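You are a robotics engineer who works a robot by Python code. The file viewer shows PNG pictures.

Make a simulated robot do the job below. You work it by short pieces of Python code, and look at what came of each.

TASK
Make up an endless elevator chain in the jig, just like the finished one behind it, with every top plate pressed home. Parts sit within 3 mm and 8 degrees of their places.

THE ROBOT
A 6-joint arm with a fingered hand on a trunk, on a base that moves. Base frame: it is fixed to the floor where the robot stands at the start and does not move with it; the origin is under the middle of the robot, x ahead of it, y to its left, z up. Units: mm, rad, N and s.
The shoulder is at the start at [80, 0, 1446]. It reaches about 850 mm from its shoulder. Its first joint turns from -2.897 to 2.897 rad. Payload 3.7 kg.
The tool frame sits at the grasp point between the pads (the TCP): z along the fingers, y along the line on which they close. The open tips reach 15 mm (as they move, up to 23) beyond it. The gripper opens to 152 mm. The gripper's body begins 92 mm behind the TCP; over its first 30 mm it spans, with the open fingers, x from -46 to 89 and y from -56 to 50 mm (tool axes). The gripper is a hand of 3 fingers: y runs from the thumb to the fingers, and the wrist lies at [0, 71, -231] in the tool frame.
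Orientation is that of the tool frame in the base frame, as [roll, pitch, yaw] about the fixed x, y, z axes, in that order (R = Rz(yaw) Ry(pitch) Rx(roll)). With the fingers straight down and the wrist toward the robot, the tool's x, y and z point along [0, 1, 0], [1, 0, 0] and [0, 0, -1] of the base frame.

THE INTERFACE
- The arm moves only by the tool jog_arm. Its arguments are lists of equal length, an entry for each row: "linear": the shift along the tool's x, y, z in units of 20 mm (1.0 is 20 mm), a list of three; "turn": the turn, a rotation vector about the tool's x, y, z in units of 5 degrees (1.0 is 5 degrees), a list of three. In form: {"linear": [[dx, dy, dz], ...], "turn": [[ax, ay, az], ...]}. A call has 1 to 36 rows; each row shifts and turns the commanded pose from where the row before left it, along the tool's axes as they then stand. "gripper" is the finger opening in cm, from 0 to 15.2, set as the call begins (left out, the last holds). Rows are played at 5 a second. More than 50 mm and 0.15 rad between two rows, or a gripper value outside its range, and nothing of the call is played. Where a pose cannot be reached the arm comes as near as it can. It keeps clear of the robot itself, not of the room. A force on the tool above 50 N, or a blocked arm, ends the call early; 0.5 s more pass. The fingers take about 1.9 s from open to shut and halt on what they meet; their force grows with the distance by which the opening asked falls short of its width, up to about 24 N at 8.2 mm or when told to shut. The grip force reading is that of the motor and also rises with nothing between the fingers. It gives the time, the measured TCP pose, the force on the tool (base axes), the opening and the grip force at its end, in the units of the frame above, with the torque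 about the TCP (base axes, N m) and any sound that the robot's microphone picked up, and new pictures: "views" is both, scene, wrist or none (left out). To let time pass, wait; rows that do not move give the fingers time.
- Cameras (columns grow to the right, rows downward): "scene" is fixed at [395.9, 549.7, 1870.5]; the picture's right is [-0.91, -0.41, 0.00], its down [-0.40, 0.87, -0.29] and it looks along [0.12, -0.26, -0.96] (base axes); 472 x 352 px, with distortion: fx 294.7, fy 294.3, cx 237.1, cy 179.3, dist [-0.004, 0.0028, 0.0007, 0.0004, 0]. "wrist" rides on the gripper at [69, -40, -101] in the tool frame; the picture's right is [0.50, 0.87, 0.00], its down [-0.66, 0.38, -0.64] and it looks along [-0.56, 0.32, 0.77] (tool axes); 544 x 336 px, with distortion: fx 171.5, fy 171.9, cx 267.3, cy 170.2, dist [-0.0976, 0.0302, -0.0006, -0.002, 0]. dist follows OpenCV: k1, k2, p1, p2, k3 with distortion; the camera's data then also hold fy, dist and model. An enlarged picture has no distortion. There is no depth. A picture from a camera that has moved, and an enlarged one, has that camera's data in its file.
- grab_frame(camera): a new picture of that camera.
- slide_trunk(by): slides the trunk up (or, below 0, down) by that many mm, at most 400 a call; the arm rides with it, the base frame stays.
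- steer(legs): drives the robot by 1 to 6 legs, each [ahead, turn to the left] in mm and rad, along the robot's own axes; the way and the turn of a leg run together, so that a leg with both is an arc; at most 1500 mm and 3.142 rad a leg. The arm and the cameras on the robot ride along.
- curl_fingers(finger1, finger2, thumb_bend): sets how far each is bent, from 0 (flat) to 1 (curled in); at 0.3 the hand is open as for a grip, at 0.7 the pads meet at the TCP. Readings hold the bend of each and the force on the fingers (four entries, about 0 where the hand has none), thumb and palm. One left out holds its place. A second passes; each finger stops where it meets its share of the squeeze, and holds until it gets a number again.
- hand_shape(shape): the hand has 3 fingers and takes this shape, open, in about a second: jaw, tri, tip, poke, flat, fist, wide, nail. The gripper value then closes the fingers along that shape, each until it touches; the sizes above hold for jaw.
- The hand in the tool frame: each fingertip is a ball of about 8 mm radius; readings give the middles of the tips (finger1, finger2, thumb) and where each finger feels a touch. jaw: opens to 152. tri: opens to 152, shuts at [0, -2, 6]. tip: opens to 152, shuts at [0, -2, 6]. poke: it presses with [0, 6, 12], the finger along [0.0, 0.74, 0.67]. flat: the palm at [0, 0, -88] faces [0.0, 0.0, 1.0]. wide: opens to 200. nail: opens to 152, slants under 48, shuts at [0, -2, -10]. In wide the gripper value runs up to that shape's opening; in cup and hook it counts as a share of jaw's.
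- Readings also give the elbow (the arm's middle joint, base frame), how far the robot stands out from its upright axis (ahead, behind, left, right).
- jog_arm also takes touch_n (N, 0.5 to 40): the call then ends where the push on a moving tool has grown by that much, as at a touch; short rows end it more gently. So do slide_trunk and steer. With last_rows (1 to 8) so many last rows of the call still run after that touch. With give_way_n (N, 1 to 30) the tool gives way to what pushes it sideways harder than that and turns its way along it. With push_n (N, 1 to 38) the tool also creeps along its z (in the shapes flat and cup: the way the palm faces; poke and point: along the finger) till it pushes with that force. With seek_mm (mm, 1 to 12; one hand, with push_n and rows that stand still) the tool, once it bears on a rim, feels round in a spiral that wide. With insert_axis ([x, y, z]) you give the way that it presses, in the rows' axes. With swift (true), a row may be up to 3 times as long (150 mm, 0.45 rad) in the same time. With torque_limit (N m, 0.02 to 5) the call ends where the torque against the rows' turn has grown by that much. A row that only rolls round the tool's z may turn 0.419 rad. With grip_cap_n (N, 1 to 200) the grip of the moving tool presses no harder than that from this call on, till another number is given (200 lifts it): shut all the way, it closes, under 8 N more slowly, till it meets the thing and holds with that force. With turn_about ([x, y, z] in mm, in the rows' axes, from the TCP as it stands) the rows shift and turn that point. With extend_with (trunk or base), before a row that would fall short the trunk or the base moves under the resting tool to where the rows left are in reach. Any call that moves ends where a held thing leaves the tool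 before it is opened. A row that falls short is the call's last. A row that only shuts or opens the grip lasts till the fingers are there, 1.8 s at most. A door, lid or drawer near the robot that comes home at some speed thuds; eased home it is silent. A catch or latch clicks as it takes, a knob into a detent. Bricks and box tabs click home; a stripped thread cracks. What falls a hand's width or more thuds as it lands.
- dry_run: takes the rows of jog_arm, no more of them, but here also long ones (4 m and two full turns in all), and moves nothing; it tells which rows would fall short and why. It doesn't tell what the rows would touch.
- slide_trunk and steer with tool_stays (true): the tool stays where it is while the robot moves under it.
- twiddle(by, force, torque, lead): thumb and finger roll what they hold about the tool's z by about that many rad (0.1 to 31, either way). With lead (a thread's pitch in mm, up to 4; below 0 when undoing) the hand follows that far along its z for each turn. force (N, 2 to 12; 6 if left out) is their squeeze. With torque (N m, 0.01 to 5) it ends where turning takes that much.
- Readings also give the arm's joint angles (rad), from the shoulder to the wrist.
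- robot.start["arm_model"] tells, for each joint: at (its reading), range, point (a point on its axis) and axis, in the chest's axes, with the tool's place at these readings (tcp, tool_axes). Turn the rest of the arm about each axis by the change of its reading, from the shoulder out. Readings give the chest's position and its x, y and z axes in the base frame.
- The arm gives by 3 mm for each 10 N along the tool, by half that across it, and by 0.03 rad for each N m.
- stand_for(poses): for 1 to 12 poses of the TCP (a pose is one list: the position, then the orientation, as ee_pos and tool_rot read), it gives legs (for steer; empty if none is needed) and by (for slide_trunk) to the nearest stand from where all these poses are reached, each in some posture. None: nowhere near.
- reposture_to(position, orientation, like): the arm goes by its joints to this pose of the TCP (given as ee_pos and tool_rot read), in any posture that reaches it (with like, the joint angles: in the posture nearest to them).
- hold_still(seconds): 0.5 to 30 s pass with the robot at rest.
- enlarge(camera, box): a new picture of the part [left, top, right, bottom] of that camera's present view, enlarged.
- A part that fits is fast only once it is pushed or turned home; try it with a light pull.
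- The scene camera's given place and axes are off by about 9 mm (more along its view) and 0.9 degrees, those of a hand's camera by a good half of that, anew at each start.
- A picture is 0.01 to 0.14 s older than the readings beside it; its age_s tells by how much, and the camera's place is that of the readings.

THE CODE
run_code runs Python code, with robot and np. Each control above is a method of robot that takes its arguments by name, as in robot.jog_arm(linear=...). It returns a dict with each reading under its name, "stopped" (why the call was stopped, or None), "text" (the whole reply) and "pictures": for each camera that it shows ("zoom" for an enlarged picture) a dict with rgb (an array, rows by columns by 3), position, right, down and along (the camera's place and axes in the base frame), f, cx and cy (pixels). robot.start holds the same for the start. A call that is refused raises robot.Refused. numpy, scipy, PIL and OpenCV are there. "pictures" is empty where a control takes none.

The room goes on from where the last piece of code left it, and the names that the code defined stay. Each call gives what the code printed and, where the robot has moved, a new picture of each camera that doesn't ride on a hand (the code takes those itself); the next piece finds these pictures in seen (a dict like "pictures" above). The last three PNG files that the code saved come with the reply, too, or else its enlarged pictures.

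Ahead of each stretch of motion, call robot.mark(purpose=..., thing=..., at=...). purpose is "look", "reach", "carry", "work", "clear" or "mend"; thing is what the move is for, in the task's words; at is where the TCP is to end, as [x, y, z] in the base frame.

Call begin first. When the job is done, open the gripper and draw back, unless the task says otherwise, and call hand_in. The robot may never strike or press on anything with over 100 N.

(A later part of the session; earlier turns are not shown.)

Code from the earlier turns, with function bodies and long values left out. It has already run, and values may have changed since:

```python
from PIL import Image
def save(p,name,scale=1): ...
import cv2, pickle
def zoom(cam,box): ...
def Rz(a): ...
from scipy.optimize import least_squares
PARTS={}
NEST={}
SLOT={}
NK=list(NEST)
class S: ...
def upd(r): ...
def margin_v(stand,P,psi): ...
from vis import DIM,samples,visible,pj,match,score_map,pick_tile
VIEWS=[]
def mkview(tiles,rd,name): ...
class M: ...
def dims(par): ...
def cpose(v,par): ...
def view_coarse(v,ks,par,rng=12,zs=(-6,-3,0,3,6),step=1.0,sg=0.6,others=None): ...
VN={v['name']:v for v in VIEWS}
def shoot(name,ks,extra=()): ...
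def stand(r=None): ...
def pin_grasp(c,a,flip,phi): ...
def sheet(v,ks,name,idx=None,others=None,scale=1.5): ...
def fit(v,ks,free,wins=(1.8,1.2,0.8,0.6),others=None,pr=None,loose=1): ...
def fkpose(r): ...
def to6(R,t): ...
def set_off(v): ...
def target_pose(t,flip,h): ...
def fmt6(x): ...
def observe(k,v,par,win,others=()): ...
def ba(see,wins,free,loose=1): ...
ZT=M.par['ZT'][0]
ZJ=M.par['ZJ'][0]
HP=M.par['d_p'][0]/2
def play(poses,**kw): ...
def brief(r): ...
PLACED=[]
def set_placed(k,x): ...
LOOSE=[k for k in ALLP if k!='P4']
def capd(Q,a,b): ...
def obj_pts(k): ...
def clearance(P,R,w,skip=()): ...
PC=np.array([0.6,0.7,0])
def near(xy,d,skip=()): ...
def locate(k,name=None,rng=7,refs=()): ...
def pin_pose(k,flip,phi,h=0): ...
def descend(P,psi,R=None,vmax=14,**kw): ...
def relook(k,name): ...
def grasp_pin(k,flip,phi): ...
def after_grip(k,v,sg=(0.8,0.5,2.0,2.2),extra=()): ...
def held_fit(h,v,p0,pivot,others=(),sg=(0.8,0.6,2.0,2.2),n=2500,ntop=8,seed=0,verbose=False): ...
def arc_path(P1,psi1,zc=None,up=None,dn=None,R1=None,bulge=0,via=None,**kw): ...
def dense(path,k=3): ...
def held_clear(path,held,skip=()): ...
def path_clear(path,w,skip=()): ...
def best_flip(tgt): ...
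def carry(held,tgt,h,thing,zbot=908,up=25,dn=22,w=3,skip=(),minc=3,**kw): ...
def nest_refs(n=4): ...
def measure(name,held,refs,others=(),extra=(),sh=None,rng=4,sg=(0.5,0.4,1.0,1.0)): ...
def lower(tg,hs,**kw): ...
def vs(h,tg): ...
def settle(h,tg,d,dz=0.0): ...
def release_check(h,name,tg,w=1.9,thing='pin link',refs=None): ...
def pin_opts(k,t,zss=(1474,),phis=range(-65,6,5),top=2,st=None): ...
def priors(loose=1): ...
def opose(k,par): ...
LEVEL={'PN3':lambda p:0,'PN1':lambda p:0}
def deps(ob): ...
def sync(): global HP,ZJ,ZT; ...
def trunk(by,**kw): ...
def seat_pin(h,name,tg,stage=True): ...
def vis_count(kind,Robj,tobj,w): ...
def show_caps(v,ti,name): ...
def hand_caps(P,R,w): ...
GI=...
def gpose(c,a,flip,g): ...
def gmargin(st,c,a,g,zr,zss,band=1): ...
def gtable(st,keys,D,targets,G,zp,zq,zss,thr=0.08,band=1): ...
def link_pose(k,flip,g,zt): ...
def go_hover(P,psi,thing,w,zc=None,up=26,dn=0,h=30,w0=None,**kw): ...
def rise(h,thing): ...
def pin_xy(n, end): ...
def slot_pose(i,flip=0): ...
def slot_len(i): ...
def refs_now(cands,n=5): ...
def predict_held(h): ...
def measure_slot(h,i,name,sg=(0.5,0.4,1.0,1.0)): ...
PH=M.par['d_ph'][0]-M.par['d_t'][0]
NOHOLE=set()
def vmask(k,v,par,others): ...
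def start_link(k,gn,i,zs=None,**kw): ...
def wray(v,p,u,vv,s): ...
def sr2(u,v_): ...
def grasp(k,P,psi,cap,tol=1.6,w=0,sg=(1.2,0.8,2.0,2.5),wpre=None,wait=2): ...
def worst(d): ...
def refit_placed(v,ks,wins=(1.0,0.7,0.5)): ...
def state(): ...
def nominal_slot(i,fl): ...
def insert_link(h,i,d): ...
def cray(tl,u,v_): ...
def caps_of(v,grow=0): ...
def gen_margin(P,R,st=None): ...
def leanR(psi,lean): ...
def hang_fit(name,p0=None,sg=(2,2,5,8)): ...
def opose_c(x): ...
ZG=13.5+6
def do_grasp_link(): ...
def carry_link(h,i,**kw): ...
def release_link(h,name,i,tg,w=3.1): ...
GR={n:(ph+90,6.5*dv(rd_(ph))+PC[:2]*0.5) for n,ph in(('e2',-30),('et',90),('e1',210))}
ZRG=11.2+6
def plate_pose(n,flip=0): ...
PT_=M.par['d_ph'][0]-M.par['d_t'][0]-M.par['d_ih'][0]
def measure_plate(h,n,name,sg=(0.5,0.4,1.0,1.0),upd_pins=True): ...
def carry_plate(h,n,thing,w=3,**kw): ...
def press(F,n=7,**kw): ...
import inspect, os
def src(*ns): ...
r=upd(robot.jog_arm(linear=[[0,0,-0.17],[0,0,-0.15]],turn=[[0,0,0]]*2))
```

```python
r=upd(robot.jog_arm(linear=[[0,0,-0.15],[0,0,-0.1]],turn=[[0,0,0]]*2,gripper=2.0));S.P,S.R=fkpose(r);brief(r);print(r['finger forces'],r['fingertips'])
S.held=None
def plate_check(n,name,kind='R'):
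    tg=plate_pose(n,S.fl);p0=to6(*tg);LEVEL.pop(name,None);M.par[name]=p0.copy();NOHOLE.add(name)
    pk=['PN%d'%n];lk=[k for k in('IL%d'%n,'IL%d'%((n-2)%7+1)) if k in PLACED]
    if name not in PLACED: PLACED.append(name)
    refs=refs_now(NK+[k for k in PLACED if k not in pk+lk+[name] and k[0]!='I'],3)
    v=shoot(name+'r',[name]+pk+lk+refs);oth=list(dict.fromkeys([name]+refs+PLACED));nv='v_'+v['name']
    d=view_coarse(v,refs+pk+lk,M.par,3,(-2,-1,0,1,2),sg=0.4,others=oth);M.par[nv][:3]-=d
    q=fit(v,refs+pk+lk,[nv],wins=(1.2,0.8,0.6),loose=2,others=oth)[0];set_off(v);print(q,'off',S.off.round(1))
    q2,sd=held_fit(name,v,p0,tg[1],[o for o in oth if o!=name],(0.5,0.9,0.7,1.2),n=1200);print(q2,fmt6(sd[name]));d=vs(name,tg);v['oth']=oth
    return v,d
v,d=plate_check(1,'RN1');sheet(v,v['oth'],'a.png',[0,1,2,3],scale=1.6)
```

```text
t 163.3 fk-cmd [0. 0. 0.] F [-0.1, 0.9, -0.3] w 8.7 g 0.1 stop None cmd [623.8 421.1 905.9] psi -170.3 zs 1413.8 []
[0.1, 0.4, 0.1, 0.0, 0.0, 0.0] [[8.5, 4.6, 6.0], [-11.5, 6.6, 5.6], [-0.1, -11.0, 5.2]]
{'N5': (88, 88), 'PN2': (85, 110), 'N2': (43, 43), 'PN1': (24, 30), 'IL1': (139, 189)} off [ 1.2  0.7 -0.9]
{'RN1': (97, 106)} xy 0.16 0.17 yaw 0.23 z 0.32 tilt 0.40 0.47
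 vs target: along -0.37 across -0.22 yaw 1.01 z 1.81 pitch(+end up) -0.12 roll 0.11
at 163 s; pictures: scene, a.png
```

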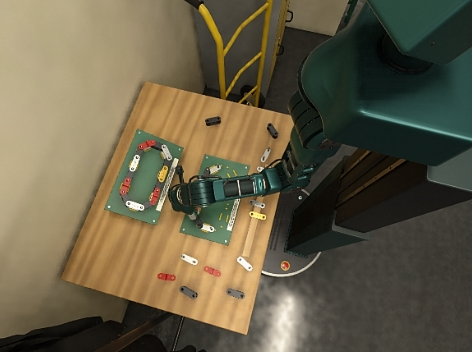

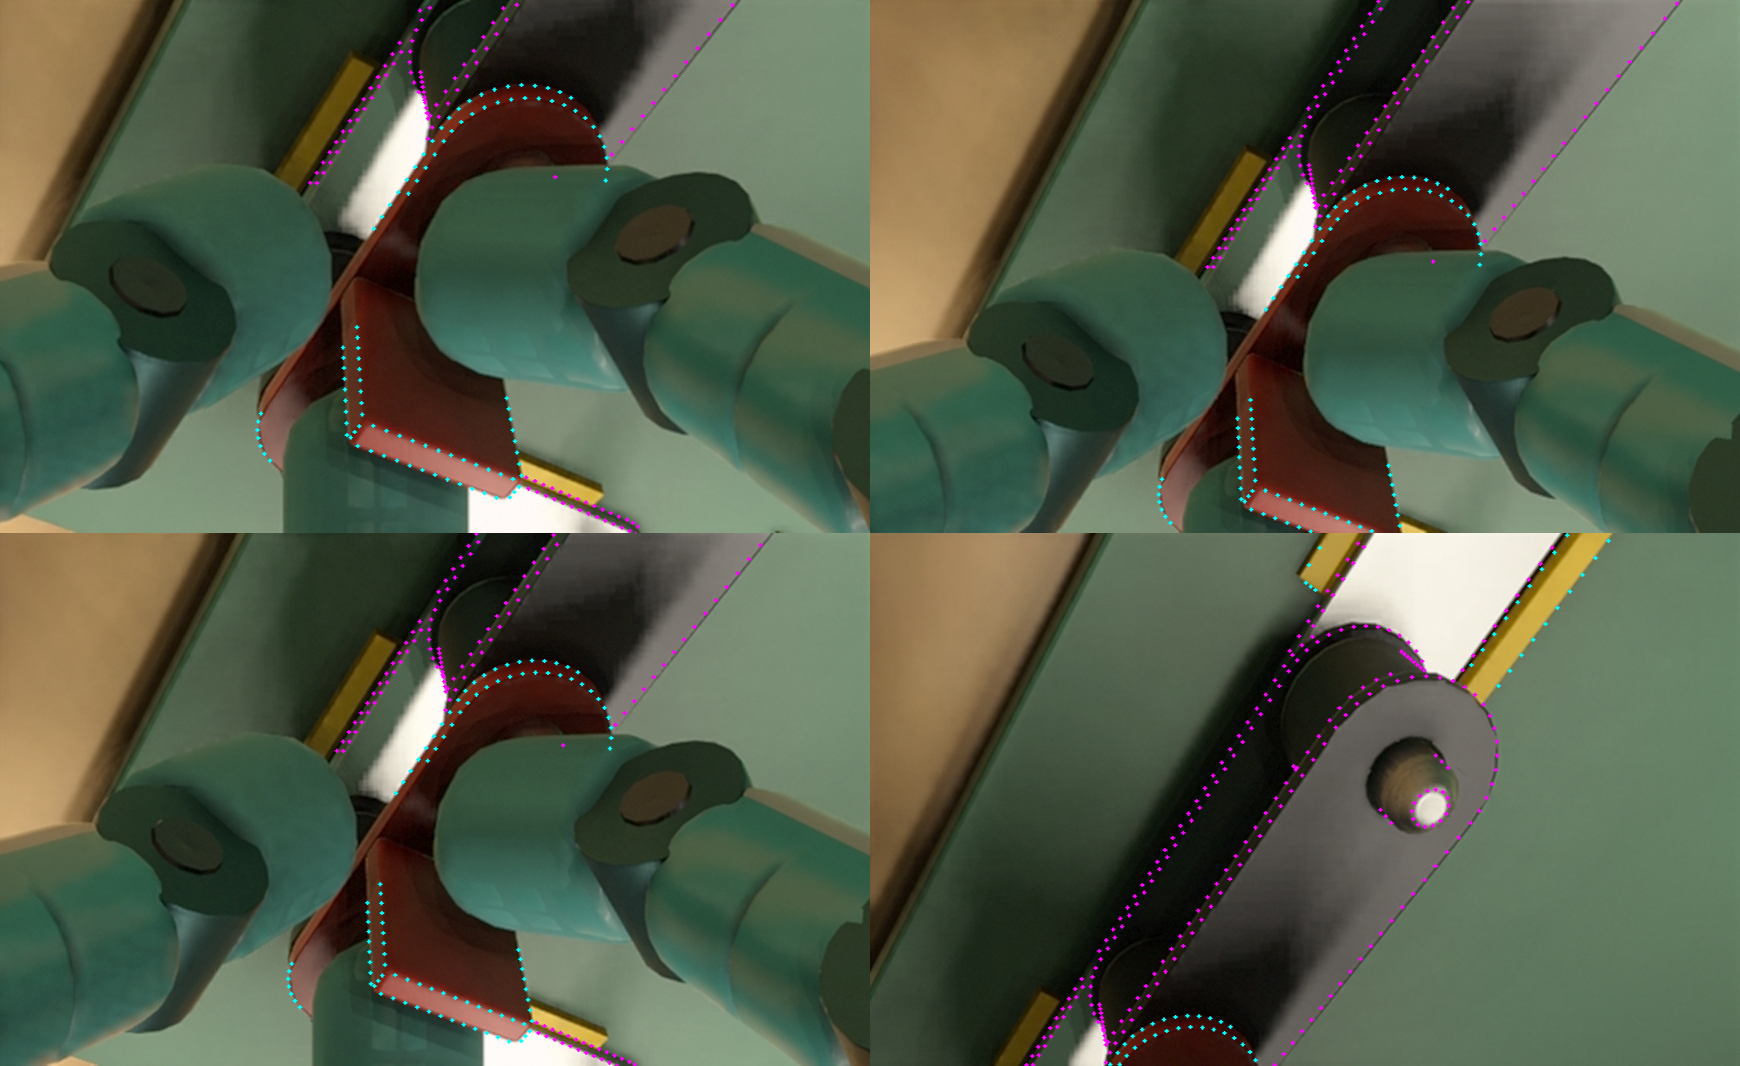

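```python
r=upd(robot.hold_still(seconds=0.5));brief(r);print(r['fingertips'])
p=robot.grab_frame(camera='wrist')['pictures']['wrist'];save(p,'b.png',2.5)
v,d=plate_check(1,'RN1');sheet(v,v['oth'],'a.png',[0],scale=2.5)
```

```text
t 164.0 fk-cmd [ 0.  -0.   1.2] F [1.2, 0.6, 1.4] w 21.3 g 0.0 stop None cmd [623.8 421.1 905.9] psi -170.3 zs 1413.9 []
[[14.0, 7.6, 5.1], [-14.7, 9.2, 5.3], [0.0, -18.3, 5.7]]
{'N5': (88, 88), 'N2': (43, 43), 'PN2': (85, 110), 'PN1': (25, 30), 'IL1': (131, 189), 'IL7': (6, 16)} off [ 0.8  0.3 -1.5]
{'RN1': (150, 161)} xy 0.14 0.16 yaw 0.18 z 0.29 tilt 0.29 0.35
 vs target: along -0.34 across -0.21 yaw 0.96 z 1.58 pitch(+end up) -0.34 roll -0.13
at 164 s; pictures: scene, b.png, a.png
```

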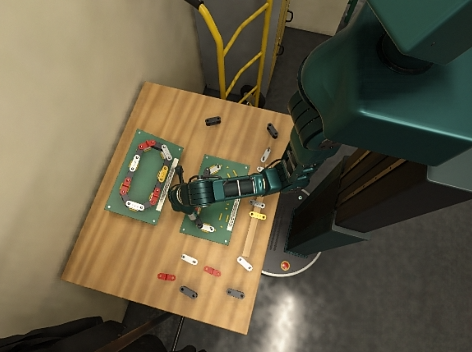

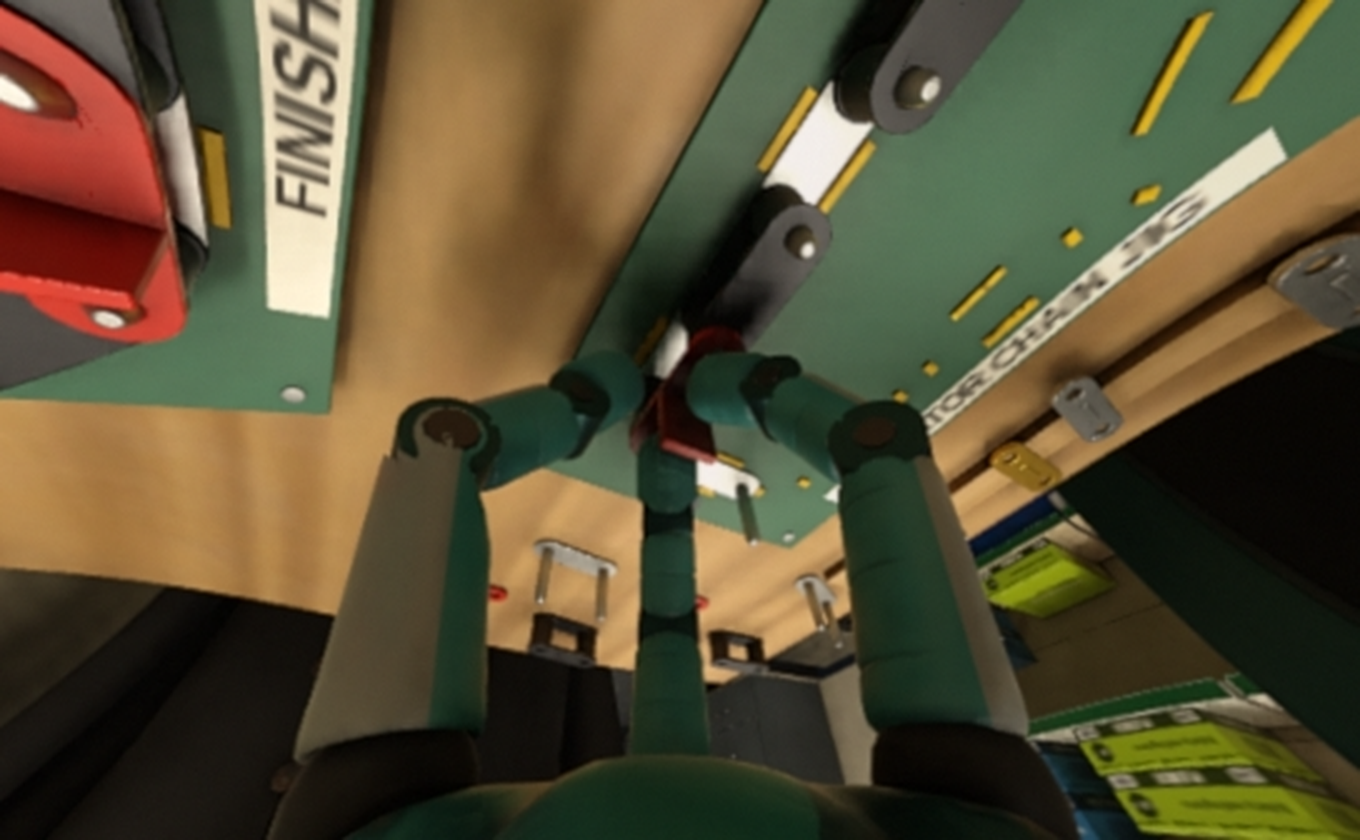

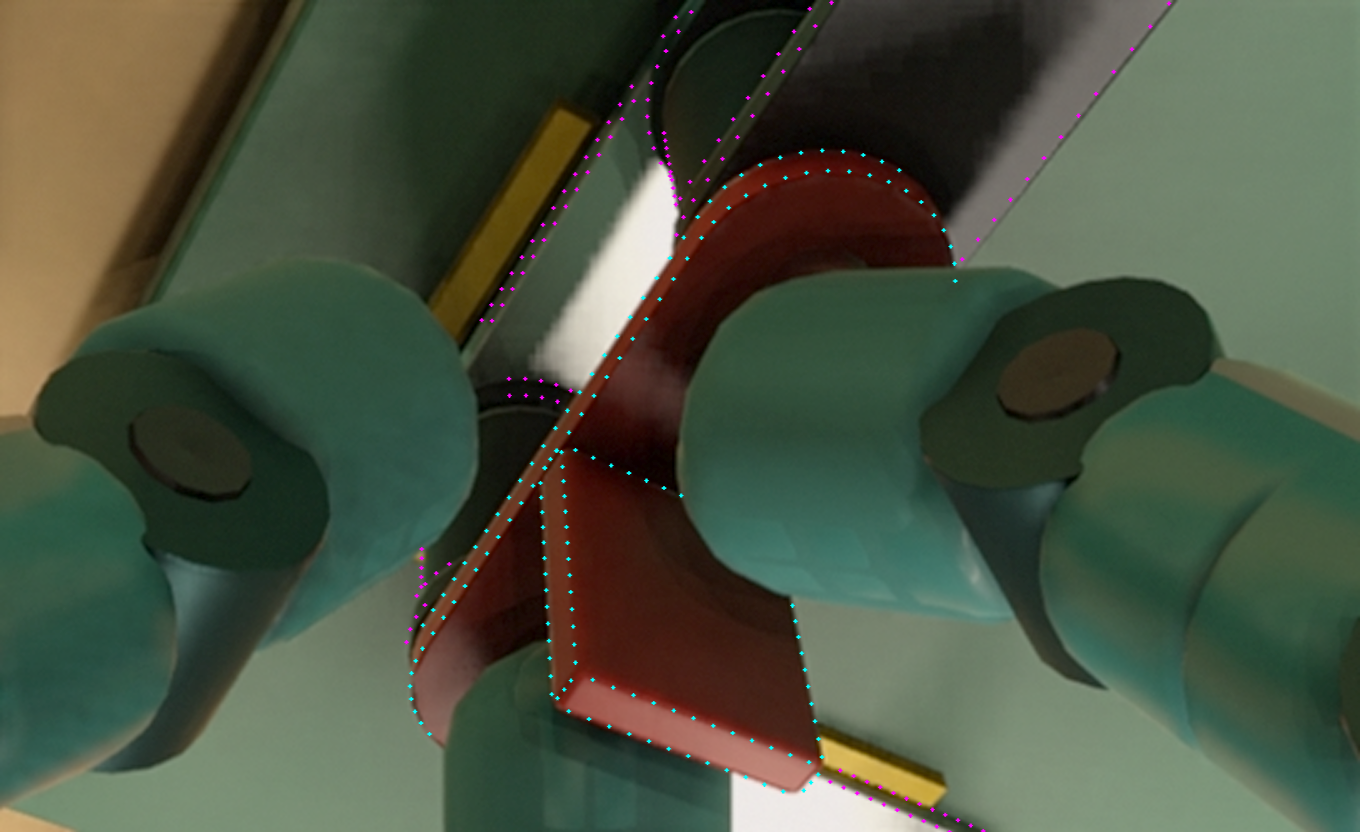

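```python
zs_=[zoom('wrist',b) for b in([0,0,124,76],[0,45,124,121],[0,90,124,166])]
Image.fromarray(np.vstack([cv2.resize(z['rgb'],None,fx=1.3,fy=1.3) for z in zs_])).save('a.png')
print([(z['rgb'].shape,z['f'],z['cx'],z['cy']) for z in zs_])
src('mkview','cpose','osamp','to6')
```

```text
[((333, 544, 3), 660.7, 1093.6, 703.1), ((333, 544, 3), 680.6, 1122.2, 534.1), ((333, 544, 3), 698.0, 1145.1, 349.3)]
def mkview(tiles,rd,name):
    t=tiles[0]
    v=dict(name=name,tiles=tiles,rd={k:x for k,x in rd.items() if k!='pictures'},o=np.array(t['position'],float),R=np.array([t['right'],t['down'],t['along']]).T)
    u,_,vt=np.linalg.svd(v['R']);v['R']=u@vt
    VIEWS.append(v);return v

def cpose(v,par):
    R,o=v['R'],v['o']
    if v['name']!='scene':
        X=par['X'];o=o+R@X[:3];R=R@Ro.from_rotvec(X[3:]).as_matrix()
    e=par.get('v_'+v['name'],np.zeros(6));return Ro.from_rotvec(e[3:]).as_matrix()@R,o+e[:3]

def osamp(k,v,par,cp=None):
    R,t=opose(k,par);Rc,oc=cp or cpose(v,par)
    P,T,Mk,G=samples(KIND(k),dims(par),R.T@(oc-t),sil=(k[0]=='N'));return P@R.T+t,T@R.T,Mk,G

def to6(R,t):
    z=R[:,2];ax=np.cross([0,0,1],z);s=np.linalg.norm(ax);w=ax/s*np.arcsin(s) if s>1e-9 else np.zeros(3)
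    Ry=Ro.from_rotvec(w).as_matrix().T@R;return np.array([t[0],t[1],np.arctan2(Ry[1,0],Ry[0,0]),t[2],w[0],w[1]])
at 164 s; pictures: a.png
```

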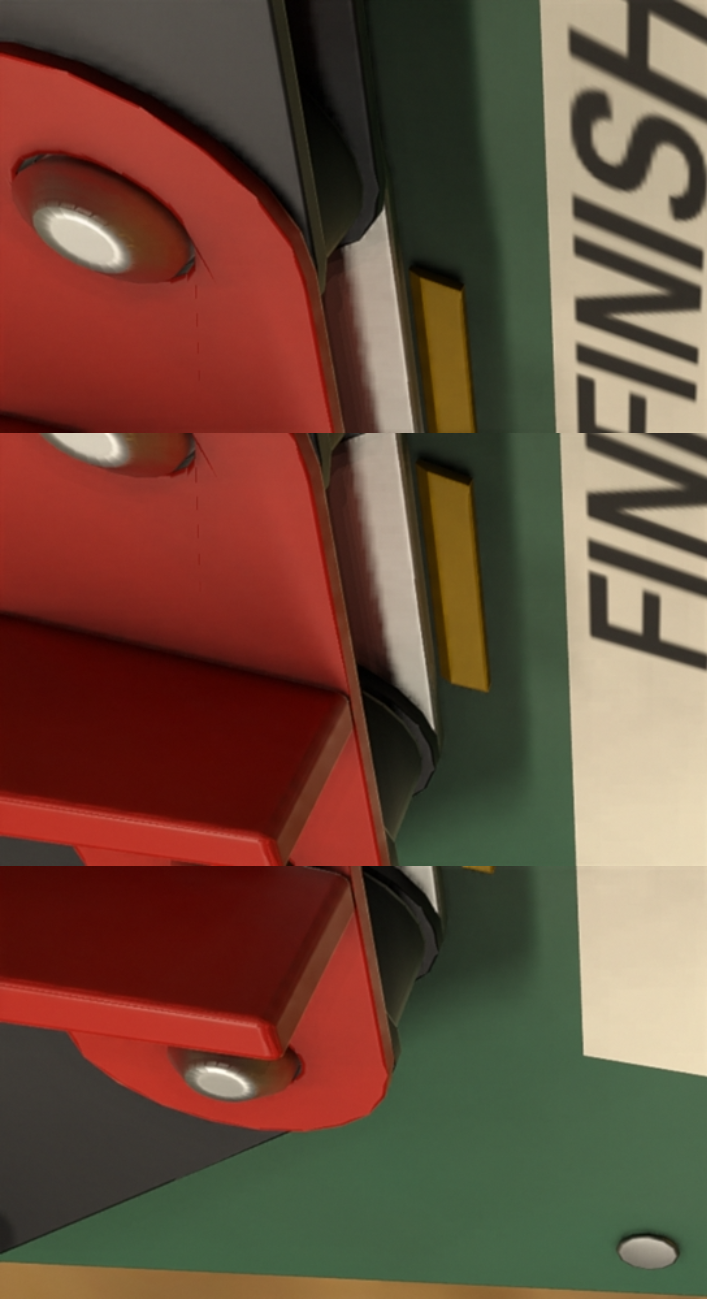

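```python
vF=mkview(zs_,S.last,'fin');VN['fin']=vF;M.par['v_fin']=M.par['v_'+v['name']].copy();vF['nocaps']=True
D=dims(M.par);Rc,oc=cpose(vF,M.par)
pts=[(0,(104,215),(-HP,0,D['tt'])),(1,(350,262),(-D['ft']/2,D['fw']/2,D['tt'])),(1,(275,405),(-D['ft']/2,D['fw']/2,D['tt']+D['fh'])),(2,(235,202),(HP,0,D['tt'])),(2,(282,192),(D['ft']/2,D['fw']/2,D['tt']+D['fh'])),(2,(275,159),(-D['ft']/2,D['fw']/2,D['tt']+D['fh']))]
def f_(x):
    M.par['Rf']=x;R,t=opose('Rf',M.par)
    return np.concatenate([pj(zs_[i],Rc,oc,(R@np.array(p)+t)[None])[0][0]-np.array(u)/1.3 for i,u,p in pts])
s_=least_squares(f_,[745,420,1.7,925,-0.06,-0.4],x_scale=[1,1,.02,1,.02,.02]);M.par['Rf']=s_.x;print(s_.x.round(2),s_.fun.round(1))
q,sd=fit(vF,['Rf'],['Rf'],wins=(1.0,0.7,0.5,0.4),others=['Rf'],pr={'Rf':(s_.x.copy(),[5,5,.1,5,.1,.1])});print(q,M.par['Rf'].round(3),fmt6(sd['Rf']))
R,t=opose('Rf',M.par)
for i,u,sx in((0,(82,238),-1),(2,(218,215),1)):
    hs=np.arange(0,9,0.05);W=np.c_[0*hs+sx*HP,0*hs,D['tt']+hs]@R.T+t;e=np.linalg.norm(pj(zs_[i],Rc,oc,W)[0]-np.array(u)/1.3,axis=1);print('protrusion',hs[e.argmin()],e.min().round(1))
best=[]
for g in np.arange(-1,3.6,0.25):
    M.par['Pf']=to6(R,t-R[:,2]*(D['t']+D['ih']+g));W,T,Mk,G=vmask('Pf',vF,M.par,['Rf']);best.append((round(g,2),int(score_map(zs_,Rc,oc,W[Mk][None],T[Mk][None],0.15)[0]/Mk.sum()*100)))
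print(best)
g=max(best,key=lambda b:b[1])[0];M.par['Pf']=to6(R,t-R[:,2]*(D['t']+D['ih']+g))
sheet(vF,['Rf','Pf'],'a.png',[0,1,2],scale=1.5)
```

```text
[ 7.5085e+02  4.4260e+02  1.7600e+00  9.1595e+02  1.2000e-01 -4.4000e-01] [ 0.4 -1.  -1.3  2.2 -0.1  0.3  0.5 -0.8  0.9  0.5 -0.5 -1. ]
{'Rf': (136, 168)} [ 7.51455e+02  4.43220e+02  1.75000e+00  9.15171e+02  1.08000e-01
 -4.43000e-01] xy 0.17 0.22 yaw 0.21 z 0.25 tilt 0.28 0.29
protrusion 4.8500000000000005 2.4
protrusion 3.45 5.3
[(np.float64(-1.0), 216), (np.float64(-0.75), 212), (np.float64(-0.5), 207), (np.float64(-0.25), 202), (np.float64(0.0), 204), (np.float64(0.25), 218), (np.float64(0.5), 228), (np.float64(0.75), 238), (np.float64(1.0), 241), (np.float64(1.25), 250), (np.float64(1.5), 261), (np.float64(1.75), 264), (np.float64(2.0), 266), (np.float64(2.25), 295), (np.float64(2.5), 341), (np.float64(2.75), 368), (np.float64(3.0), 385), (np.float64(3.25), 386), (np.float64(3.5), 369)]
at 164 s; pictures: a.png
```

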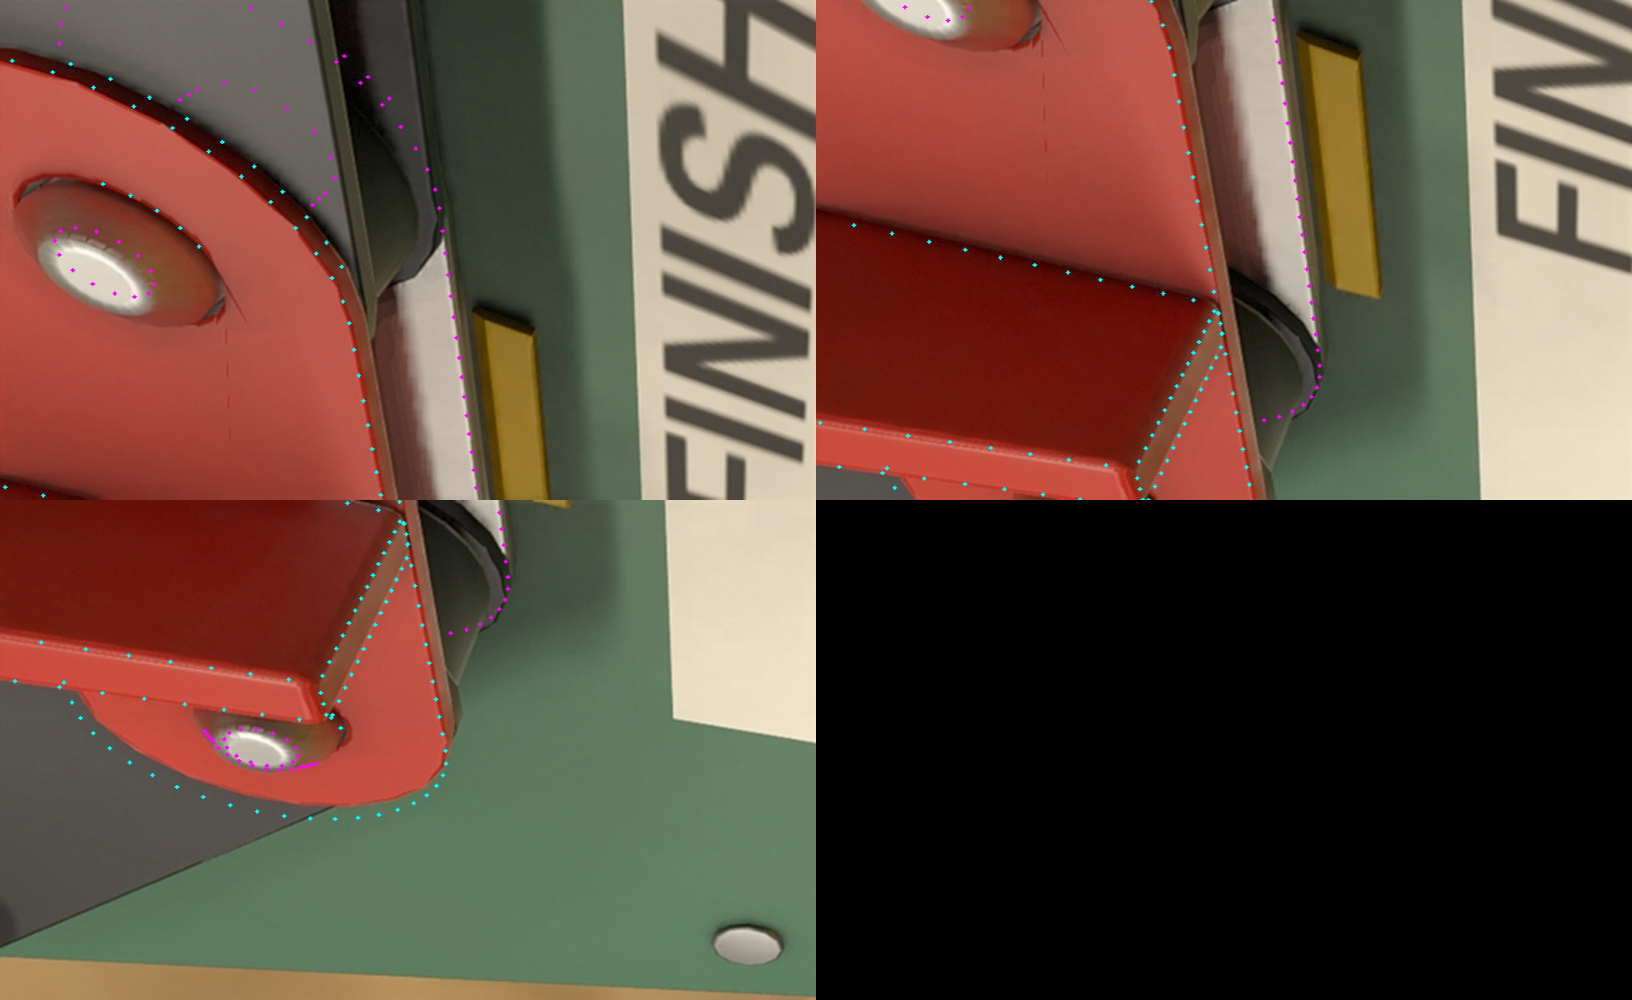

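```python
VIEWS.remove(vF) if False else None
GAP=1.6
def plate_pose(n,flip=0):
    x=M.par['PN%d'%n];D=dims(M.par);return Rz(x[2]+np.pi*flip),np.r_[x[:2],ZJ+D['t']+D['ih']+GAP]
PT_=dims(M.par)['ph']-dims(M.par)['t']-dims(M.par)['ih']-GAP
def reg_plate(name):
    LEVEL[name]=lambda p:p['d_t'][0]+p['d_ih'][0]+GAP;M.par[name][3]=plate_pose(int(name[-1]))[1][2];M.par[name][4:]=0
reg_plate('RN1');state()
st0=stand();print(np.round(st0,2))
def back(d,dv_=0,dh=0): 
    return (st0[0]-d*np.cos(st0[2])-dv_*np.sin(st0[2]),st0[1]-d*np.sin(st0[2])+dv_*np.cos(st0[2]),st0[2]+dh,st0[3])
GD={k:GI[k] for k in('d2','dt','d1')};GA={k:GI[k] for k in('at','a1','a2')}
ZSS=(1474,1440,1410,1370,1330)
for d in (0,70,115,165):
    st=back(d);print('=== back',d)
    for k in('P5','P6','P7'):
        print(k,{t:pin_opts(k,t,ZSS,range(-65,6,5),1,st)[0] for t in('N4','N5','N6')})
    gtable(st,['I2','I3','I5','I7'],SLOT,['L3','L4','L5','L6'],GD,(871,910),(881,930),ZSS)
    gtable(st,['R2','R3'],NEST,['N3','N6'],GR,(869,910),(905,935),ZSS)
    gtable(st,['S1','S2','S3'],NEST,['N2','N4','N7'],GA,(862,900),(892,915),ZSS)
    gtable(st,['Y'],NEST,['N5'],GA,(862,900),(892,915),ZSS)
```

```text
IL1 0.56 0.75 -0.33 | IL2 -0.11 1.31 0.80 | IL7 0.35 -0.37 0.72 | PN1 0.26 0.16 0.06 | PN2 0.31 0.51 0.25 | PN3 -0.65 -0.11 -2.21 | PN7 -0.18 0.22 -1.11 | RN1 0.61 0.37 1.02 | 
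[2.9120e+02 2.3480e+02 1.6000e-01 1.4139e+03]
=== back 0
P5 {'N4': (-0.24, 5, 0, 1474, 1474, 59), 'N5': (-0.24, 5, 0, 1474, 1330, -166), 'N6': (-0.24, 5, 0, 1474, 1474, -166)}
P6 {'N4': (-0.23, 5, 1, 1474, 1474, -36), 'N5': (0.16, -55, 0, 1474, 1474, -81), 'N6': (0.13, -40, 0, 1474, 1474, -81)}
P7 {'N4': (-0.23, 5, 1, 1474, 1474, 160), 'N5': (0.08, -45, 1, 1474, 1474, -65), 'N6': (0.23, 0, 1, 1474, 1474, -65)}
I2  | L5: d20.24
I3  | L5: d20.09 | L6: d10.28
I5  | L5: d20.24
I7  | L5: d20.20
R2 
R3 
S1  | N2: a10.09 | N7: a10.09 a20.18
S2 
S3 
Y 
=== back 70
P5 {'N4': (-0.04, -65, 1, 1330, 1370, 59), 'N5': (-0.04, -65, 1, 1330, 1474, 14), 'N6': (-0.04, -65, 1, 1330, 1474, 14)}
P6 {'N4': (0.01, -65, 0, 1474, 1370, -36), 'N5': (0.27, -55, 0, 1474, 1474, -81), 'N6': (0.16, -50, 0, 1474, 1474, -81)}
P7 {'N4': (0.01, -65, 1, 1474, 1370, -20), 'N5': (0.36, -45, 1, 1474, 1474, -65), 'N6': (0.43, -25, 1, 1474, 1474, -65)}
I2  | L4: d20.13 dt0.09 | L5: d20.43
I3  | L3: d10.37 | L6: d10.37
I5  | L4: d20.09 dt0.10 | L5: d20.09
I7  | L4: d20.13 dt0.10 | L5: d20.19
R2 
R3 
S1 
S2 
S3 
Y 
=== back 115
P5 {'N4': (0.18, -65, 1, 1370, 1474, 59), 'N5': (0.18, -65, 1, 1370, 1474, 14), 'N6': (0.14, -60, 1, 1370, 1474, 14)}
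P6 {'N4': (0.27, -65, 0, 1474, 1474, -36), 'N5': (0.26, -60, 0, 1474, 1474, -81), 'N6': (0.19, -55, 0, 1474, 1474, -81)}
P7 {'N4': (0.27, -65, 1, 1474, 1474, -20), 'N5': (0.54, -35, 1, 1474, 1474, -65), 'N6': (0.45, -30, 1, 1474, 1474, -65)}
I2  | L4: d20.40 | L5: d20.46
I3  | L3: d10.53 | L6: d10.56
I5  | L4: dt0.13
I7  | L4: dt0.13
R2 
R3  | N6: e10.15
S1 
S2 
S3 
Y 
=== back 165
P5 {'N4': (0.26, -65, 1, 1474, 1474, 59), 'N5': (0.39, -50, 1, 1410, 1474, 14), 'N6': (0.35, -45, 1, 1410, 1474, 14)}
P6 {'N4': (0.26, -65, 0, 1474, 1474, -36), 'N5': (0.27, -65, 0, 1474, 1474, -81), 'N6': (0.22, -60, 0, 1474, 1474, -81)}
P7 {'N4': (0.26, -65, 1, 1474, 1474, -20), 'N5': (0.5, -40, 1, 1474, 1474, -65), 'N6': (0.43, -40, 1, 1474, 1474, -65)}
I2  | L4: d20.37 | L5: d20.37 | L6: d20.14
I3  | L3: d10.50 | L6: d10.50
I5  | L4: dt0.17
I7  | L4: dt0.17
R2 
R3  | N3: e10.14 | N6: e10.23
S1  | N2: a20.09 | N4: a20.21 | N7: a20.21
S2  | N7: at0.13
S3  | N7: at0.13
Y
at 164 s; pictures: none, as the robot has not moved
```

```python
import itertools,time
XS=np.arange(0,311,20.);YS=np.arange(120,541,20.);HS=np.radians([-20,9,35,60])
GX,GY,GH=np.meshgrid(XS,YS,HS,indexing='ij')
def mgrid(xy,psi,zr,zss=(1474,1440,1400,1360,1320)):
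    best=np.full(GX.shape,-1.)
    for zs in zss:
        m=np.full(GX.shape,9.)
        for z in zr:
            a,pr=margin_v((GX,GY,GH,zs),np.r_[xy,z]+0*GX[...,None],psi+0*GX);m=np.minimum(m,np.where(pr>0,a,-1))
        best=np.maximum(best,m)
    return best
def gg(ca,g,zr): return np.maximum(*[mgrid(*gpose(*ca,f,g),zr) for f in(0,1)])
GP={'p%d'%ph:(ph,None) for ph in(-65,-55,-45,-35,-25,-15,-5,5)}
def gp(ca,ph,zr): return np.maximum(*[mgrid(*pin_grasp(*ca,f,ph),zr) for f in(0,1)])
t0=time.time();PK={};PL={}
for n,(ph,_) in GP.items():
    for k in('P5','P6','P7'): PK[k,n]=gp(PARTS[k],ph,(881,915))
    for t in('N4','N5','N6'): PL['P',t,n]=gp(NEST[t],ph,(889,935))
for n,g in GD.items():
    for k in('I2','I3','I5','I7'): PK[k,n]=gg(PARTS[k],g,(871,910))
    for t in('L3','L4','L5','L6'): PL['I',t,n]=gg(SLOT[t],g,(881,930))
for n,g in GR.items():
    for k in('R2','R3'): PK[k,n]=gg(PARTS[k],g,(869,910))
    for t in('N3','N6'): PL['R',t,n]=gg(NEST[t],g,(905,930))
for n,g in GA.items():
    for k in('S1','S2','S3','Y'): PK[k,n]=gg(PARTS[k],g,(860,900))
    for t in('N2','N4','N7','N5'): PL['S',t,n]=gg(NEST[t],g,(890,910))
def pair(k,t):
    c={'Y':'S'}.get(k[0],k[0]);return np.max([np.minimum(PK[kk,n],PL[c,t,n]) for kk,n in PK if kk==k],0)
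def group(ks,ts): return np.max([np.min([pair(k,t) for k,t in zip(ks,p)],0) for p in itertools.permutations(ts)],0)
GRP=dict(P=group(['P5','P6','P7'],['N4','N5','N6']),I=group(['I2','I3','I5','I7'],['L3','L4','L5','L6']),R=group(['R2','R3'],['N3','N6']),S=group(['S1','S2','S3'],['N2','N4','N7']),Y=pair('Y','N5'))
print(time.time()-t0)
def showmap(thr=0.08):
    for ih,h in enumerate(HS):
        print('heading',round(np.degrees(h)),'cols y',YS[::1].astype(int).tolist())
        for ix in range(len(XS)-1,-1,-1):
            print('%3d '%XS[ix]+' '.join(''.join(n for n,Gm in GRP.items() if Gm[ix,iy,ih]>thr).ljust(4,'.') for iy in range(len(YS))))
showmap()
```

```text
2.4552862644195557
heading -20 cols y [120, 140, 160, 180, 200, 220, 240, 260, 280, 300, 320, 340, 360, 380, 400, 420, 440, 460, 480, 500, 520, 540]
300 .... .... .... .... .... .... .... .... .... .... .... .... .... .... .... .... .... .... .... .... .... ....
280 .... .... .... .... .... .... .... .... .... .... .... .... .... .... .... .... .... .... .... .... .... ....
260 .... .... .... .... .... .... .... Y... Y... Y... .... .... R... .... .... .... .... .... .... .... .... ....
240 S... S... S... Y... Y... Y... Y... Y... Y... .... .... .... .... R... .... .... .... .... .... S... S... Y...
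220 SY.. SY.. Y... Y... SY.. Y... Y... Y... .... .... .... .... .... .... R... R... R... .... .... S... ISY. ISY.
200 SY.. SY.. Y... Y... Y... Y... .... .... P... .... .... .... .... R... .... R... I... I... I... I... ISY. RSY.
180 SY.. SY.. SY.. Y... PY.. P... P... P... P... .... .... .... I... I... IR.. I... I... I... I... IS.. S... SY..
160 PSY. PSY. PSY. PSY. PS.. PS.. P... P... P... .... I... I... I... I... I... IS.. IS.. PIS. S... S... S... SY..
140 PSY. PY.. PY.. PS.. PS.. PS.. P... P... P... I... I... I... I... I... PI.. PIS. PS.. S... S... S... S... S...
120 PY.. P... PS.. PS.. PS.. PS.. PI.. P... PIS. I... I... I... I... I... P... PS.. PS.. S... S... S... S... S...
100 P... PS.. PS.. PS.. PS.. P... PI.. PIS. PIS. I... .... .... .... PS.. PS.. PS.. PS.. S... S... S... S... S...
 80 PS.. PS.. PS.. PS.. PS.. P... P... P... P... .... .... S... S... SY.. SY.. PS.. PS.. PS.. S... RS.. RS.. S...
 60 S... PS.. PS.. PS.. PS.. P... P... P... P... .... S... SY.. SY.. SY.. PSY. PSY. PS.. PS.. RS.. RS.. RS.. RS..
 40 S... S... PS.. PS.. PS.. PY.. PY.. PY.. PY.. Y... Y... Y... Y... Y... SY.. SY.. PS.. PRS. RS.. RS.. RS.. RS..
 20 SY.. SY.. SY.. PSY. PY.. P... P... PY.. PY.. Y... Y... Y... Y... SY.. RSY. RSY. PRSY PRS. RS.. RS.. RS.. RS..
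  0 .... SY.. SY.. SY.. PY.. P... P... PY.. PY.. Y... Y... Y... SY.. SY.. RSY. RSY. PRSY RS.. RS.. RS.. RS.. RS..
heading 9 cols y [120, 140, 160, 180, 200, 220, 240, 260, 280, 300, 320, 340, 360, 380, 400, 420, 440, 460, 480, 500, 520, 540]
300 S... .... .... Y... Y... .... .... .... .... .... .... .... .... .... .... .... .... .... .... .... .... ....
280 .... .... Y... Y... Y... Y... .... .... .... .... .... .... .... .... .... .... .... .... .... .... .... S...
260 Y... Y... Y... Y... Y... .... .... .... .... .... .... .... .... .... .... .... S... .... S... S... S... S...
240 Y... Y... Y... Y... .... .... .... .... .... .... .... R... I... I... I... I... IS.. IS.. SY.. ISY. IS.. S...
220 Y... Y... Y... .... .... .... .... .... .... .... .... I... IR.. I... I... I... I... ISY. ISY. SY.. SY.. S...
200 IY.. IY.. Y... .... .... .... P... .... .... I... I... I... IR.. IR.. IR.. I... I... IS.. SY.. SY.. SY.. S...
180 PY.. PY.. PY.. P... P... P... P... .... .... I... I... I... IR.. IR.. I... I... IS.. IS.. S... RSY. SY.. SY..
160 PY.. PY.. PS.. PS.. P... P... P... .... I... I... I... I... I... IS.. IS.. IS.. S... S... S... SY.. SY.. SY..
140 PY.. P... P... PS.. PI.. P... P... I... I... I... I... I... PI.. IS.. S... S... S... S... S... S... SY.. SY..
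120 PS.. PS.. PS.. PS.. PI.. PS.. PIS. I... I... I... I... I... P... S... S... S... S... S... S... S... SY.. SY..
100 PS.. PS.. PS.. P... PI.. PI.. PI.. I... I... .... .... PS.. PS.. PS.. S... S... S... S... S... S... S... SY..
 80 PS.. PS.. PS.. P... P... P... P... .... .... .... PS.. SY.. SY.. PS.. S... S... S... RS.. RS.. S... S... SY..
 60 PS.. PS.. PS.. P... P... P... P... S... S... S... SY.. SY.. PSY. PSY. PS.. S... RS.. RS.. RS.. RS.. S... SY..
 40 PS.. PS.. PSY. PY.. P... P... P... Y... Y... Y... Y... Y... SY.. PSY. PS.. PRS. RS.. RS.. RS.. RS.. S... SY..
 20 S... PS.. PS.. P... P... PY.. PY.. Y... Y... Y... Y... Y... SY.. PRSY PRS. PRS. RS.. RS.. RS.. RS.. SY.. SY..
  0 SY.. SY.. PY.. P... PY.. P... P... Y... Y... Y... Y... SY.. SY.. SY.. RY.. RS.. RS.. RS.. RS.. RS.. Y... Y...
heading 35 cols y [120, 140, 160, 180, 200, 220, 240, 260, 280, 300, 320, 340, 360, 380, 400, 420, 440, 460, 480, 500, 520, 540]
300 Y... .... .... .... .... .... .... .... .... .... .... .... .... .... Y... Y... .... .... .... .... .... ....
280 .... .... .... .... .... .... .... .... .... .... .... .... .... .... Y... Y... Y... .... .... .... .... ....
260 .... .... .... .... .... .... .... .... .... .... .... I... I... I... IS.. SY.. Y... Y... .... .... .... ....
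240 .... .... .... .... .... .... .... .... .... .... I... I... I... I... IS.. SY.. SY.. SY.. Y... .... .... ....
220 I... .... .... P... P... P... .... I... I... I... IR.. IR.. I... I... S... S... SY.. SY.. SY.. SY.. .... ....
200 PI.. P... P... P... P... P... .... .... I... I... IR.. IR.. I... IS.. S... S... S... RSY. SY.. SY.. S... S...
180 P... PS.. P... P... P... P... .... I... I... I... I... I... IS.. IS.. IS.. S... S... S... SY.. SY.. SY.. S...
160 P... PS.. PI.. P... P... P... I... I... I... I... I... IS.. IS.. S... S... S... S... S... SY.. SY.. SY.. SY..
140 PS.. PS.. P... PS.. P... PI.. I... I... I... I... IS.. .... S... S... S... S... S... S... SY.. SY.. SY.. SY..
120 PS.. PS.. P... PI.. PI.. PI.. I... I... .... P... PS.. .... S... S... S... S... S... S... S... SY.. SY.. SY..
100 PS.. PS.. PI.. P... P... PS.. .... .... S... S... PSY. PSY. S... S... S... S... RS.. S... S... SY.. SY.. SY..
 80 PS.. P... P... P... P... P... .... .... Y... SY.. PSY. PSY. PS.. S... S... RS.. RS.. RS.. S... SY.. SY.. SY..
 60 PSY. P... P... P... P... P... Y... Y... Y... SY.. SY.. PSY. PSY. PS.. RS.. RS.. RS.. RS.. S... SY.. SY.. SY..
 40 PS.. P... PY.. PY.. PY.. PY.. Y... Y... Y... SY.. SY.. PSY. PRSY PRS. RS.. RS.. RS.. RS.. S... SY.. SY.. Y...
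 20 PSY. P... P... P... P... PY.. Y... Y... Y... SY.. SY.. RSY. RSY. PRS. RS.. RS.. RS.. RS.. SY.. Y... Y... Y...
  0 Y... P... P... P... PY.. Y... Y... Y... SY.. Y... SY.. RSY. RSY. RS.. R... RS.. RS.. R... RY.. Y... Y... Y...
heading 60 cols y [120, 140, 160, 180, 200, 220, 240, 260, 280, 300, 320, 340, 360, 380, 400, 420, 440, 460, 480, 500, 520, 540]
300 .... .... .... .... .... .... .... .... .... .... .... .... .... Y... Y... .... .... .... .... .... .... ....
280 .... .... .... .... P... .... .... .... .... .... .... .... .... .... Y... Y... .... .... .... .... .... ....
260 P... P... P... P... P... .... .... .... .... R... R... .... .... .... Y... Y... Y... .... .... .... .... ....
240 P... P... P... P... P... .... .... .... .... .... RS.. .... .... .... .... Y... Y... .... .... .... .... ....
220 P... P... P... P... P... .... .... .... .... R... RS.. .... .... .... .... .... RY.. Y... .... .... .... ....
200 PS.. P... P... P... P... .... .... .... .... .... SY.. S... .... .... .... .... .... Y... Y... .... .... ....
180 PS.. PI.. P... P... I... I... .... .... .... .... SY.. S... S... .... .... .... .... Y... Y... .... .... ....
160 PS.. P... PS.. PIS. I... I... I... .... .... S... Y... S... S... .... .... .... .... Y... Y... Y... .... ....
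140 PS.. P... PI.. PI.. I... I... .... .... PS.. PSY. Y... S... S... S... .... .... .... .... Y... Y... Y... ....
120 P... P... P... P... .... .... .... S... SY.. SY.. PSY. S... S... S... RS.. R... .... .... Y... Y... Y... Y...
100 P... P... P... P... S... S... S... SY.. SY.. PSY. PSY. PS.. PS.. S... RS.. RS.. R... .... Y... Y... Y... Y...
 80 PY.. P... P... P... Y... Y... Y... Y... Y... Y... SY.. PS.. PRS. RS.. RS.. RS.. R... .... Y... Y... Y... Y...
 60 P... P... PY.. PY.. PY.. Y... Y... Y... Y... SY.. PRSY PRSY PRS. RS.. RS.. RS.. RS.. Y... Y... Y... Y... Y...
 40 P... PY.. P... P... .... Y... Y... Y... SY.. SY.. SY.. RSY. RS.. RS.. RS.. RS.. RS.. SY.. Y... Y... Y... Y...
 20 P... P... P... .... Y... Y... Y... Y... Y... SY.. SY.. RSY. R... RS.. RS.. R... RY.. RY.. Y... Y... Y... Y...
  0 .... P... .... .... Y... Y... Y... SY.. SY.. SY.. SY.. SY.. .... R... R... RY.. Y... Y... Y... Y... Y... Y...
at 164 s; pictures: none, as the robot has not moved
```

```python
XS=np.arange(60,291,10.);YS=np.arange(150,431,10.);HS=np.radians([-5,9,20,32,45,58,70])
GX,GY,GH=np.meshgrid(XS,YS,HS,indexing='ij');PK={};PL={}
for n,(ph,_) in GP.items():
    for k in('P5','P6','P7'): PK[k,n]=gp(PARTS[k],ph,(881,915))
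    for t in('N4','N5','N6'): PL['P',t,n]=gp(NEST[t],ph,(889,935))
for n,g in GD.items():
    for k in('I2','I3','I5','I7'): PK[k,n]=gg(PARTS[k],g,(871,910))
    for t in('L3','L4','L5','L6'): PL['I',t,n]=gg(SLOT[t],g,(881,930))
for n,g in GR.items():
    for k in('R2','R3'): PK[k,n]=gg(PARTS[k],g,(869,910))
    for t in('N3','N6'): PL['R',t,n]=gg(NEST[t],g,(905,930))
for n,g in GA.items():
    for k in('S1','S2','S3','Y'): PK[k,n]=gg(PARTS[k],g,(860,900))
    for t in('N2','N4','N7','N5'): PL['S',t,n]=gg(NEST[t],g,(890,910))
SETS=dict(P=(['P5','P6','P7'],['N4','N5','N6']),I=(['I2','I3','I5','I7'],['L3','L4','L5','L6']),R=(['R2','R3'],['N3','N6']),S=(['S1','S2','S3'],['N2','N4','N7']),Y=(['Y'],['N5']))
PR={(k,t):pair(k,t) for ks,ts in SETS.values() for k in ks for t in ts}
def grp2(c,iB):
    ks,ts=SETS[c];return np.max([np.min([np.maximum(PR[k,t],PR[k,t][iB]) for k,t in zip(ks,p)],0) for p in itertools.permutations(ts)],0)
PI=np.minimum(group(*SETS['P']),group(*SETS['I']));res_=[]
for iB in zip(*np.where(group(*SETS['P'])>0.15)):
    if iB[2]>2 or GY[iB]>270: continue
    tot=np.min([grp2(c,iB) for c in 'IRSY'],0);iC=np.unravel_index(tot.argmax(),tot.shape)
    res_.append((round(float(min(tot[iC],group(*SETS['P'])[iB])),2),(GX[iB],GY[iB],round(np.degrees(GH[iB]))),round(float(PI[iB]),2),(GX[iC],GY[iC],round(np.degrees(GH[iC])))))
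for r_ in sorted(res_,reverse=True)[:25]: print(r_[0],[int(a) for a in r_[1]],r_[2],[int(a) for a in r_[3]])
def at_(x,y,h): return (np.abs(XS-x).argmin(),np.abs(YS-y).argmin(),np.abs(HS-np.radians(h)).argmin())
def showst(x,y,h,thr=0.03):
    i=at_(x,y,h);print('--',x,y,h)
    for c,(ks,ts) in SETS.items(): print('  ',' '.join('%s>%s %.2f'%(k,t,PR[k,t][i]) for k in ks for t in ts if PR[k,t][i]>thr))
showst(140,210,9);showst(120,210,9);showst(120,240,9);showst(210,320,58);showst(200,330,32)
```

```text
0.16 [180, 170, -5] 0.09 [60, 410, 58]
0.16 [180, 160, -5] 0.07 [60, 410, 58]
0.16 [180, 150, -5] 0.09 [60, 410, 58]
0.16 [170, 160, -5] 0.05 [60, 410, 58]
0.16 [170, 150, -5] 0.07 [60, 410, 58]
0.16 [160, 150, -5] 0.05 [60, 410, 58]
0.15 [170, 170, -5] 0.06 [60, 400, 58]
0.15 [170, 150, 9] 0.06 [60, 400, 58]
0.13 [160, 160, -5] 0.03 [60, 390, 58]
0.12 [180, 260, -5] 0.03 [60, 330, 70]
0.12 [180, 250, -5] 0.04 [60, 330, 70]
0.12 [180, 240, 9] 0.03 [60, 330, 70]
0.12 [180, 230, 9] 0.04 [60, 330, 70]
0.12 [180, 220, 20] 0.02 [60, 330, 70]
0.12 [180, 210, 20] 0.03 [60, 330, 70]
0.12 [180, 200, 20] 0.04 [60, 330, 70]
0.12 [180, 190, 20] 0.04 [60, 330, 70]
0.12 [180, 150, 20] 0.05 [60, 320, 70]
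0.12 [170, 260, -5] 0.02 [60, 330, 70]
0.12 [170, 250, -5] 0.0 [60, 330, 70]
0.12 [170, 240, 9] 0.02 [60, 330, 70]
0.12 [170, 240, -5] 0.01 [60, 330, 70]
0.12 [170, 230, 9] 0.0 [60, 330, 70]
0.12 [170, 230, -5] 0.02 [60, 330, 70]
0.12 [170, 220, 20] 0.02 [60, 330, 70]
-- 140 210 9
   P5>N4 0.27 P5>N5 0.34 P5>N6 0.27 P6>N4 0.27 P6>N5 0.26 P6>N6 0.16 P7>N4 0.27 P7>N5 0.47 P7>N6 0.44
   I2>L4 0.40 I2>L5 0.40 I2>L6 0.11 I3>L3 0.51 I3>L6 0.51 I5>L4 0.16 I7>L3 0.06 I7>L4 0.16 I7>L6 0.06
   R3>N3 0.13 R3>N6 0.23
   S1>N2 0.07 S1>N4 0.16 S1>N7 0.16 S2>N7 0.11 S3>N7 0.11
   
-- 120 210 9
   P5>N4 0.25 P5>N5 0.39 P5>N6 0.39 P6>N4 0.25 P6>N5 0.29 P6>N6 0.19 P7>N4 0.25 P7>N5 0.50 P7>N6 0.39
   I2>L3 0.06 I2>L4 0.37 I2>L5 0.37 I2>L6 0.16 I3>L3 0.50 I3>L6 0.50 I5>L4 0.18 I5>L5 0.06 I7>L3 0.09 I7>L4 0.18 I7>L5 0.06 I7>L6 0.09
   R3>N3 0.17 R3>N6 0.26
   S1>N2 0.06 S1>N4 0.22 S1>N7 0.22 S2>N7 0.17 S3>N2 0.06 S3>N4 0.13 S3>N7 0.17
   
-- 120 240 9
   P5>N4 0.14 P5>N5 0.44 P5>N6 0.42 P6>N4 0.14 P6>N5 0.30 P6>N6 0.21 P7>N4 0.14 P7>N5 0.53 P7>N6 0.42
   I2>L3 0.09 I2>L4 0.35 I2>L5 0.35 I2>L6 0.16 I3>L3 0.56 I3>L4 0.04 I3>L5 0.04 I3>L6 0.56 I5>L4 0.23 I5>L5 0.09 I7>L3 0.04 I7>L4 0.23 I7>L5 0.09 I7>L6 0.04
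   R3>N3 0.20 R3>N6 0.29
   S1>N2 0.13 S1>N4 0.13 S1>N7 0.13 S2>N7 0.15 S3>N2 0.11 S3>N4 0.11 S3>N7 0.15
   
-- 210 320 58
   P6>N4 0.04 P6>N5 0.05 P6>N6 0.05
   I2>L3 0.22 I2>L5 0.30 I2>L6 0.21 I5>L3 0.05 I5>L4 0.47 I5>L5 0.29 I5>L6 0.05 I7>L4 0.37 I7>L5 0.29
   R2>N3 0.10 R3>N3 0.08 R3>N6 0.08
   S1>N4 0.09 S1>N7 0.13 S2>N2 0.11 S2>N4 0.09 S2>N7 0.13 S3>N2 0.09 S3>N4 0.09 S3>N7 0.13
   Y>N5 0.08
-- 200 330 32
   P5>N5 0.32 P5>N6 0.30 P6>N5 0.13 P6>N6 0.13
   I2>L3 0.18 I2>L4 0.04 I2>L5 0.10 I2>L6 0.17 I3>L3 0.30 I3>L5 0.10 I3>L6 0.17 I5>L4 0.45 I5>L5 0.25 I7>L4 0.45 I7>L5 0.25
   R2>N3 0.08 R3>N3 0.19 R3>N6 0.19
   S2>N2 0.10 S2>N4 0.05 S2>N7 0.09 S3>N2 0.08 S3>N4 0.05 S3>N7 0.09
at 164 s; pictures: none, as the robot has not moved
```

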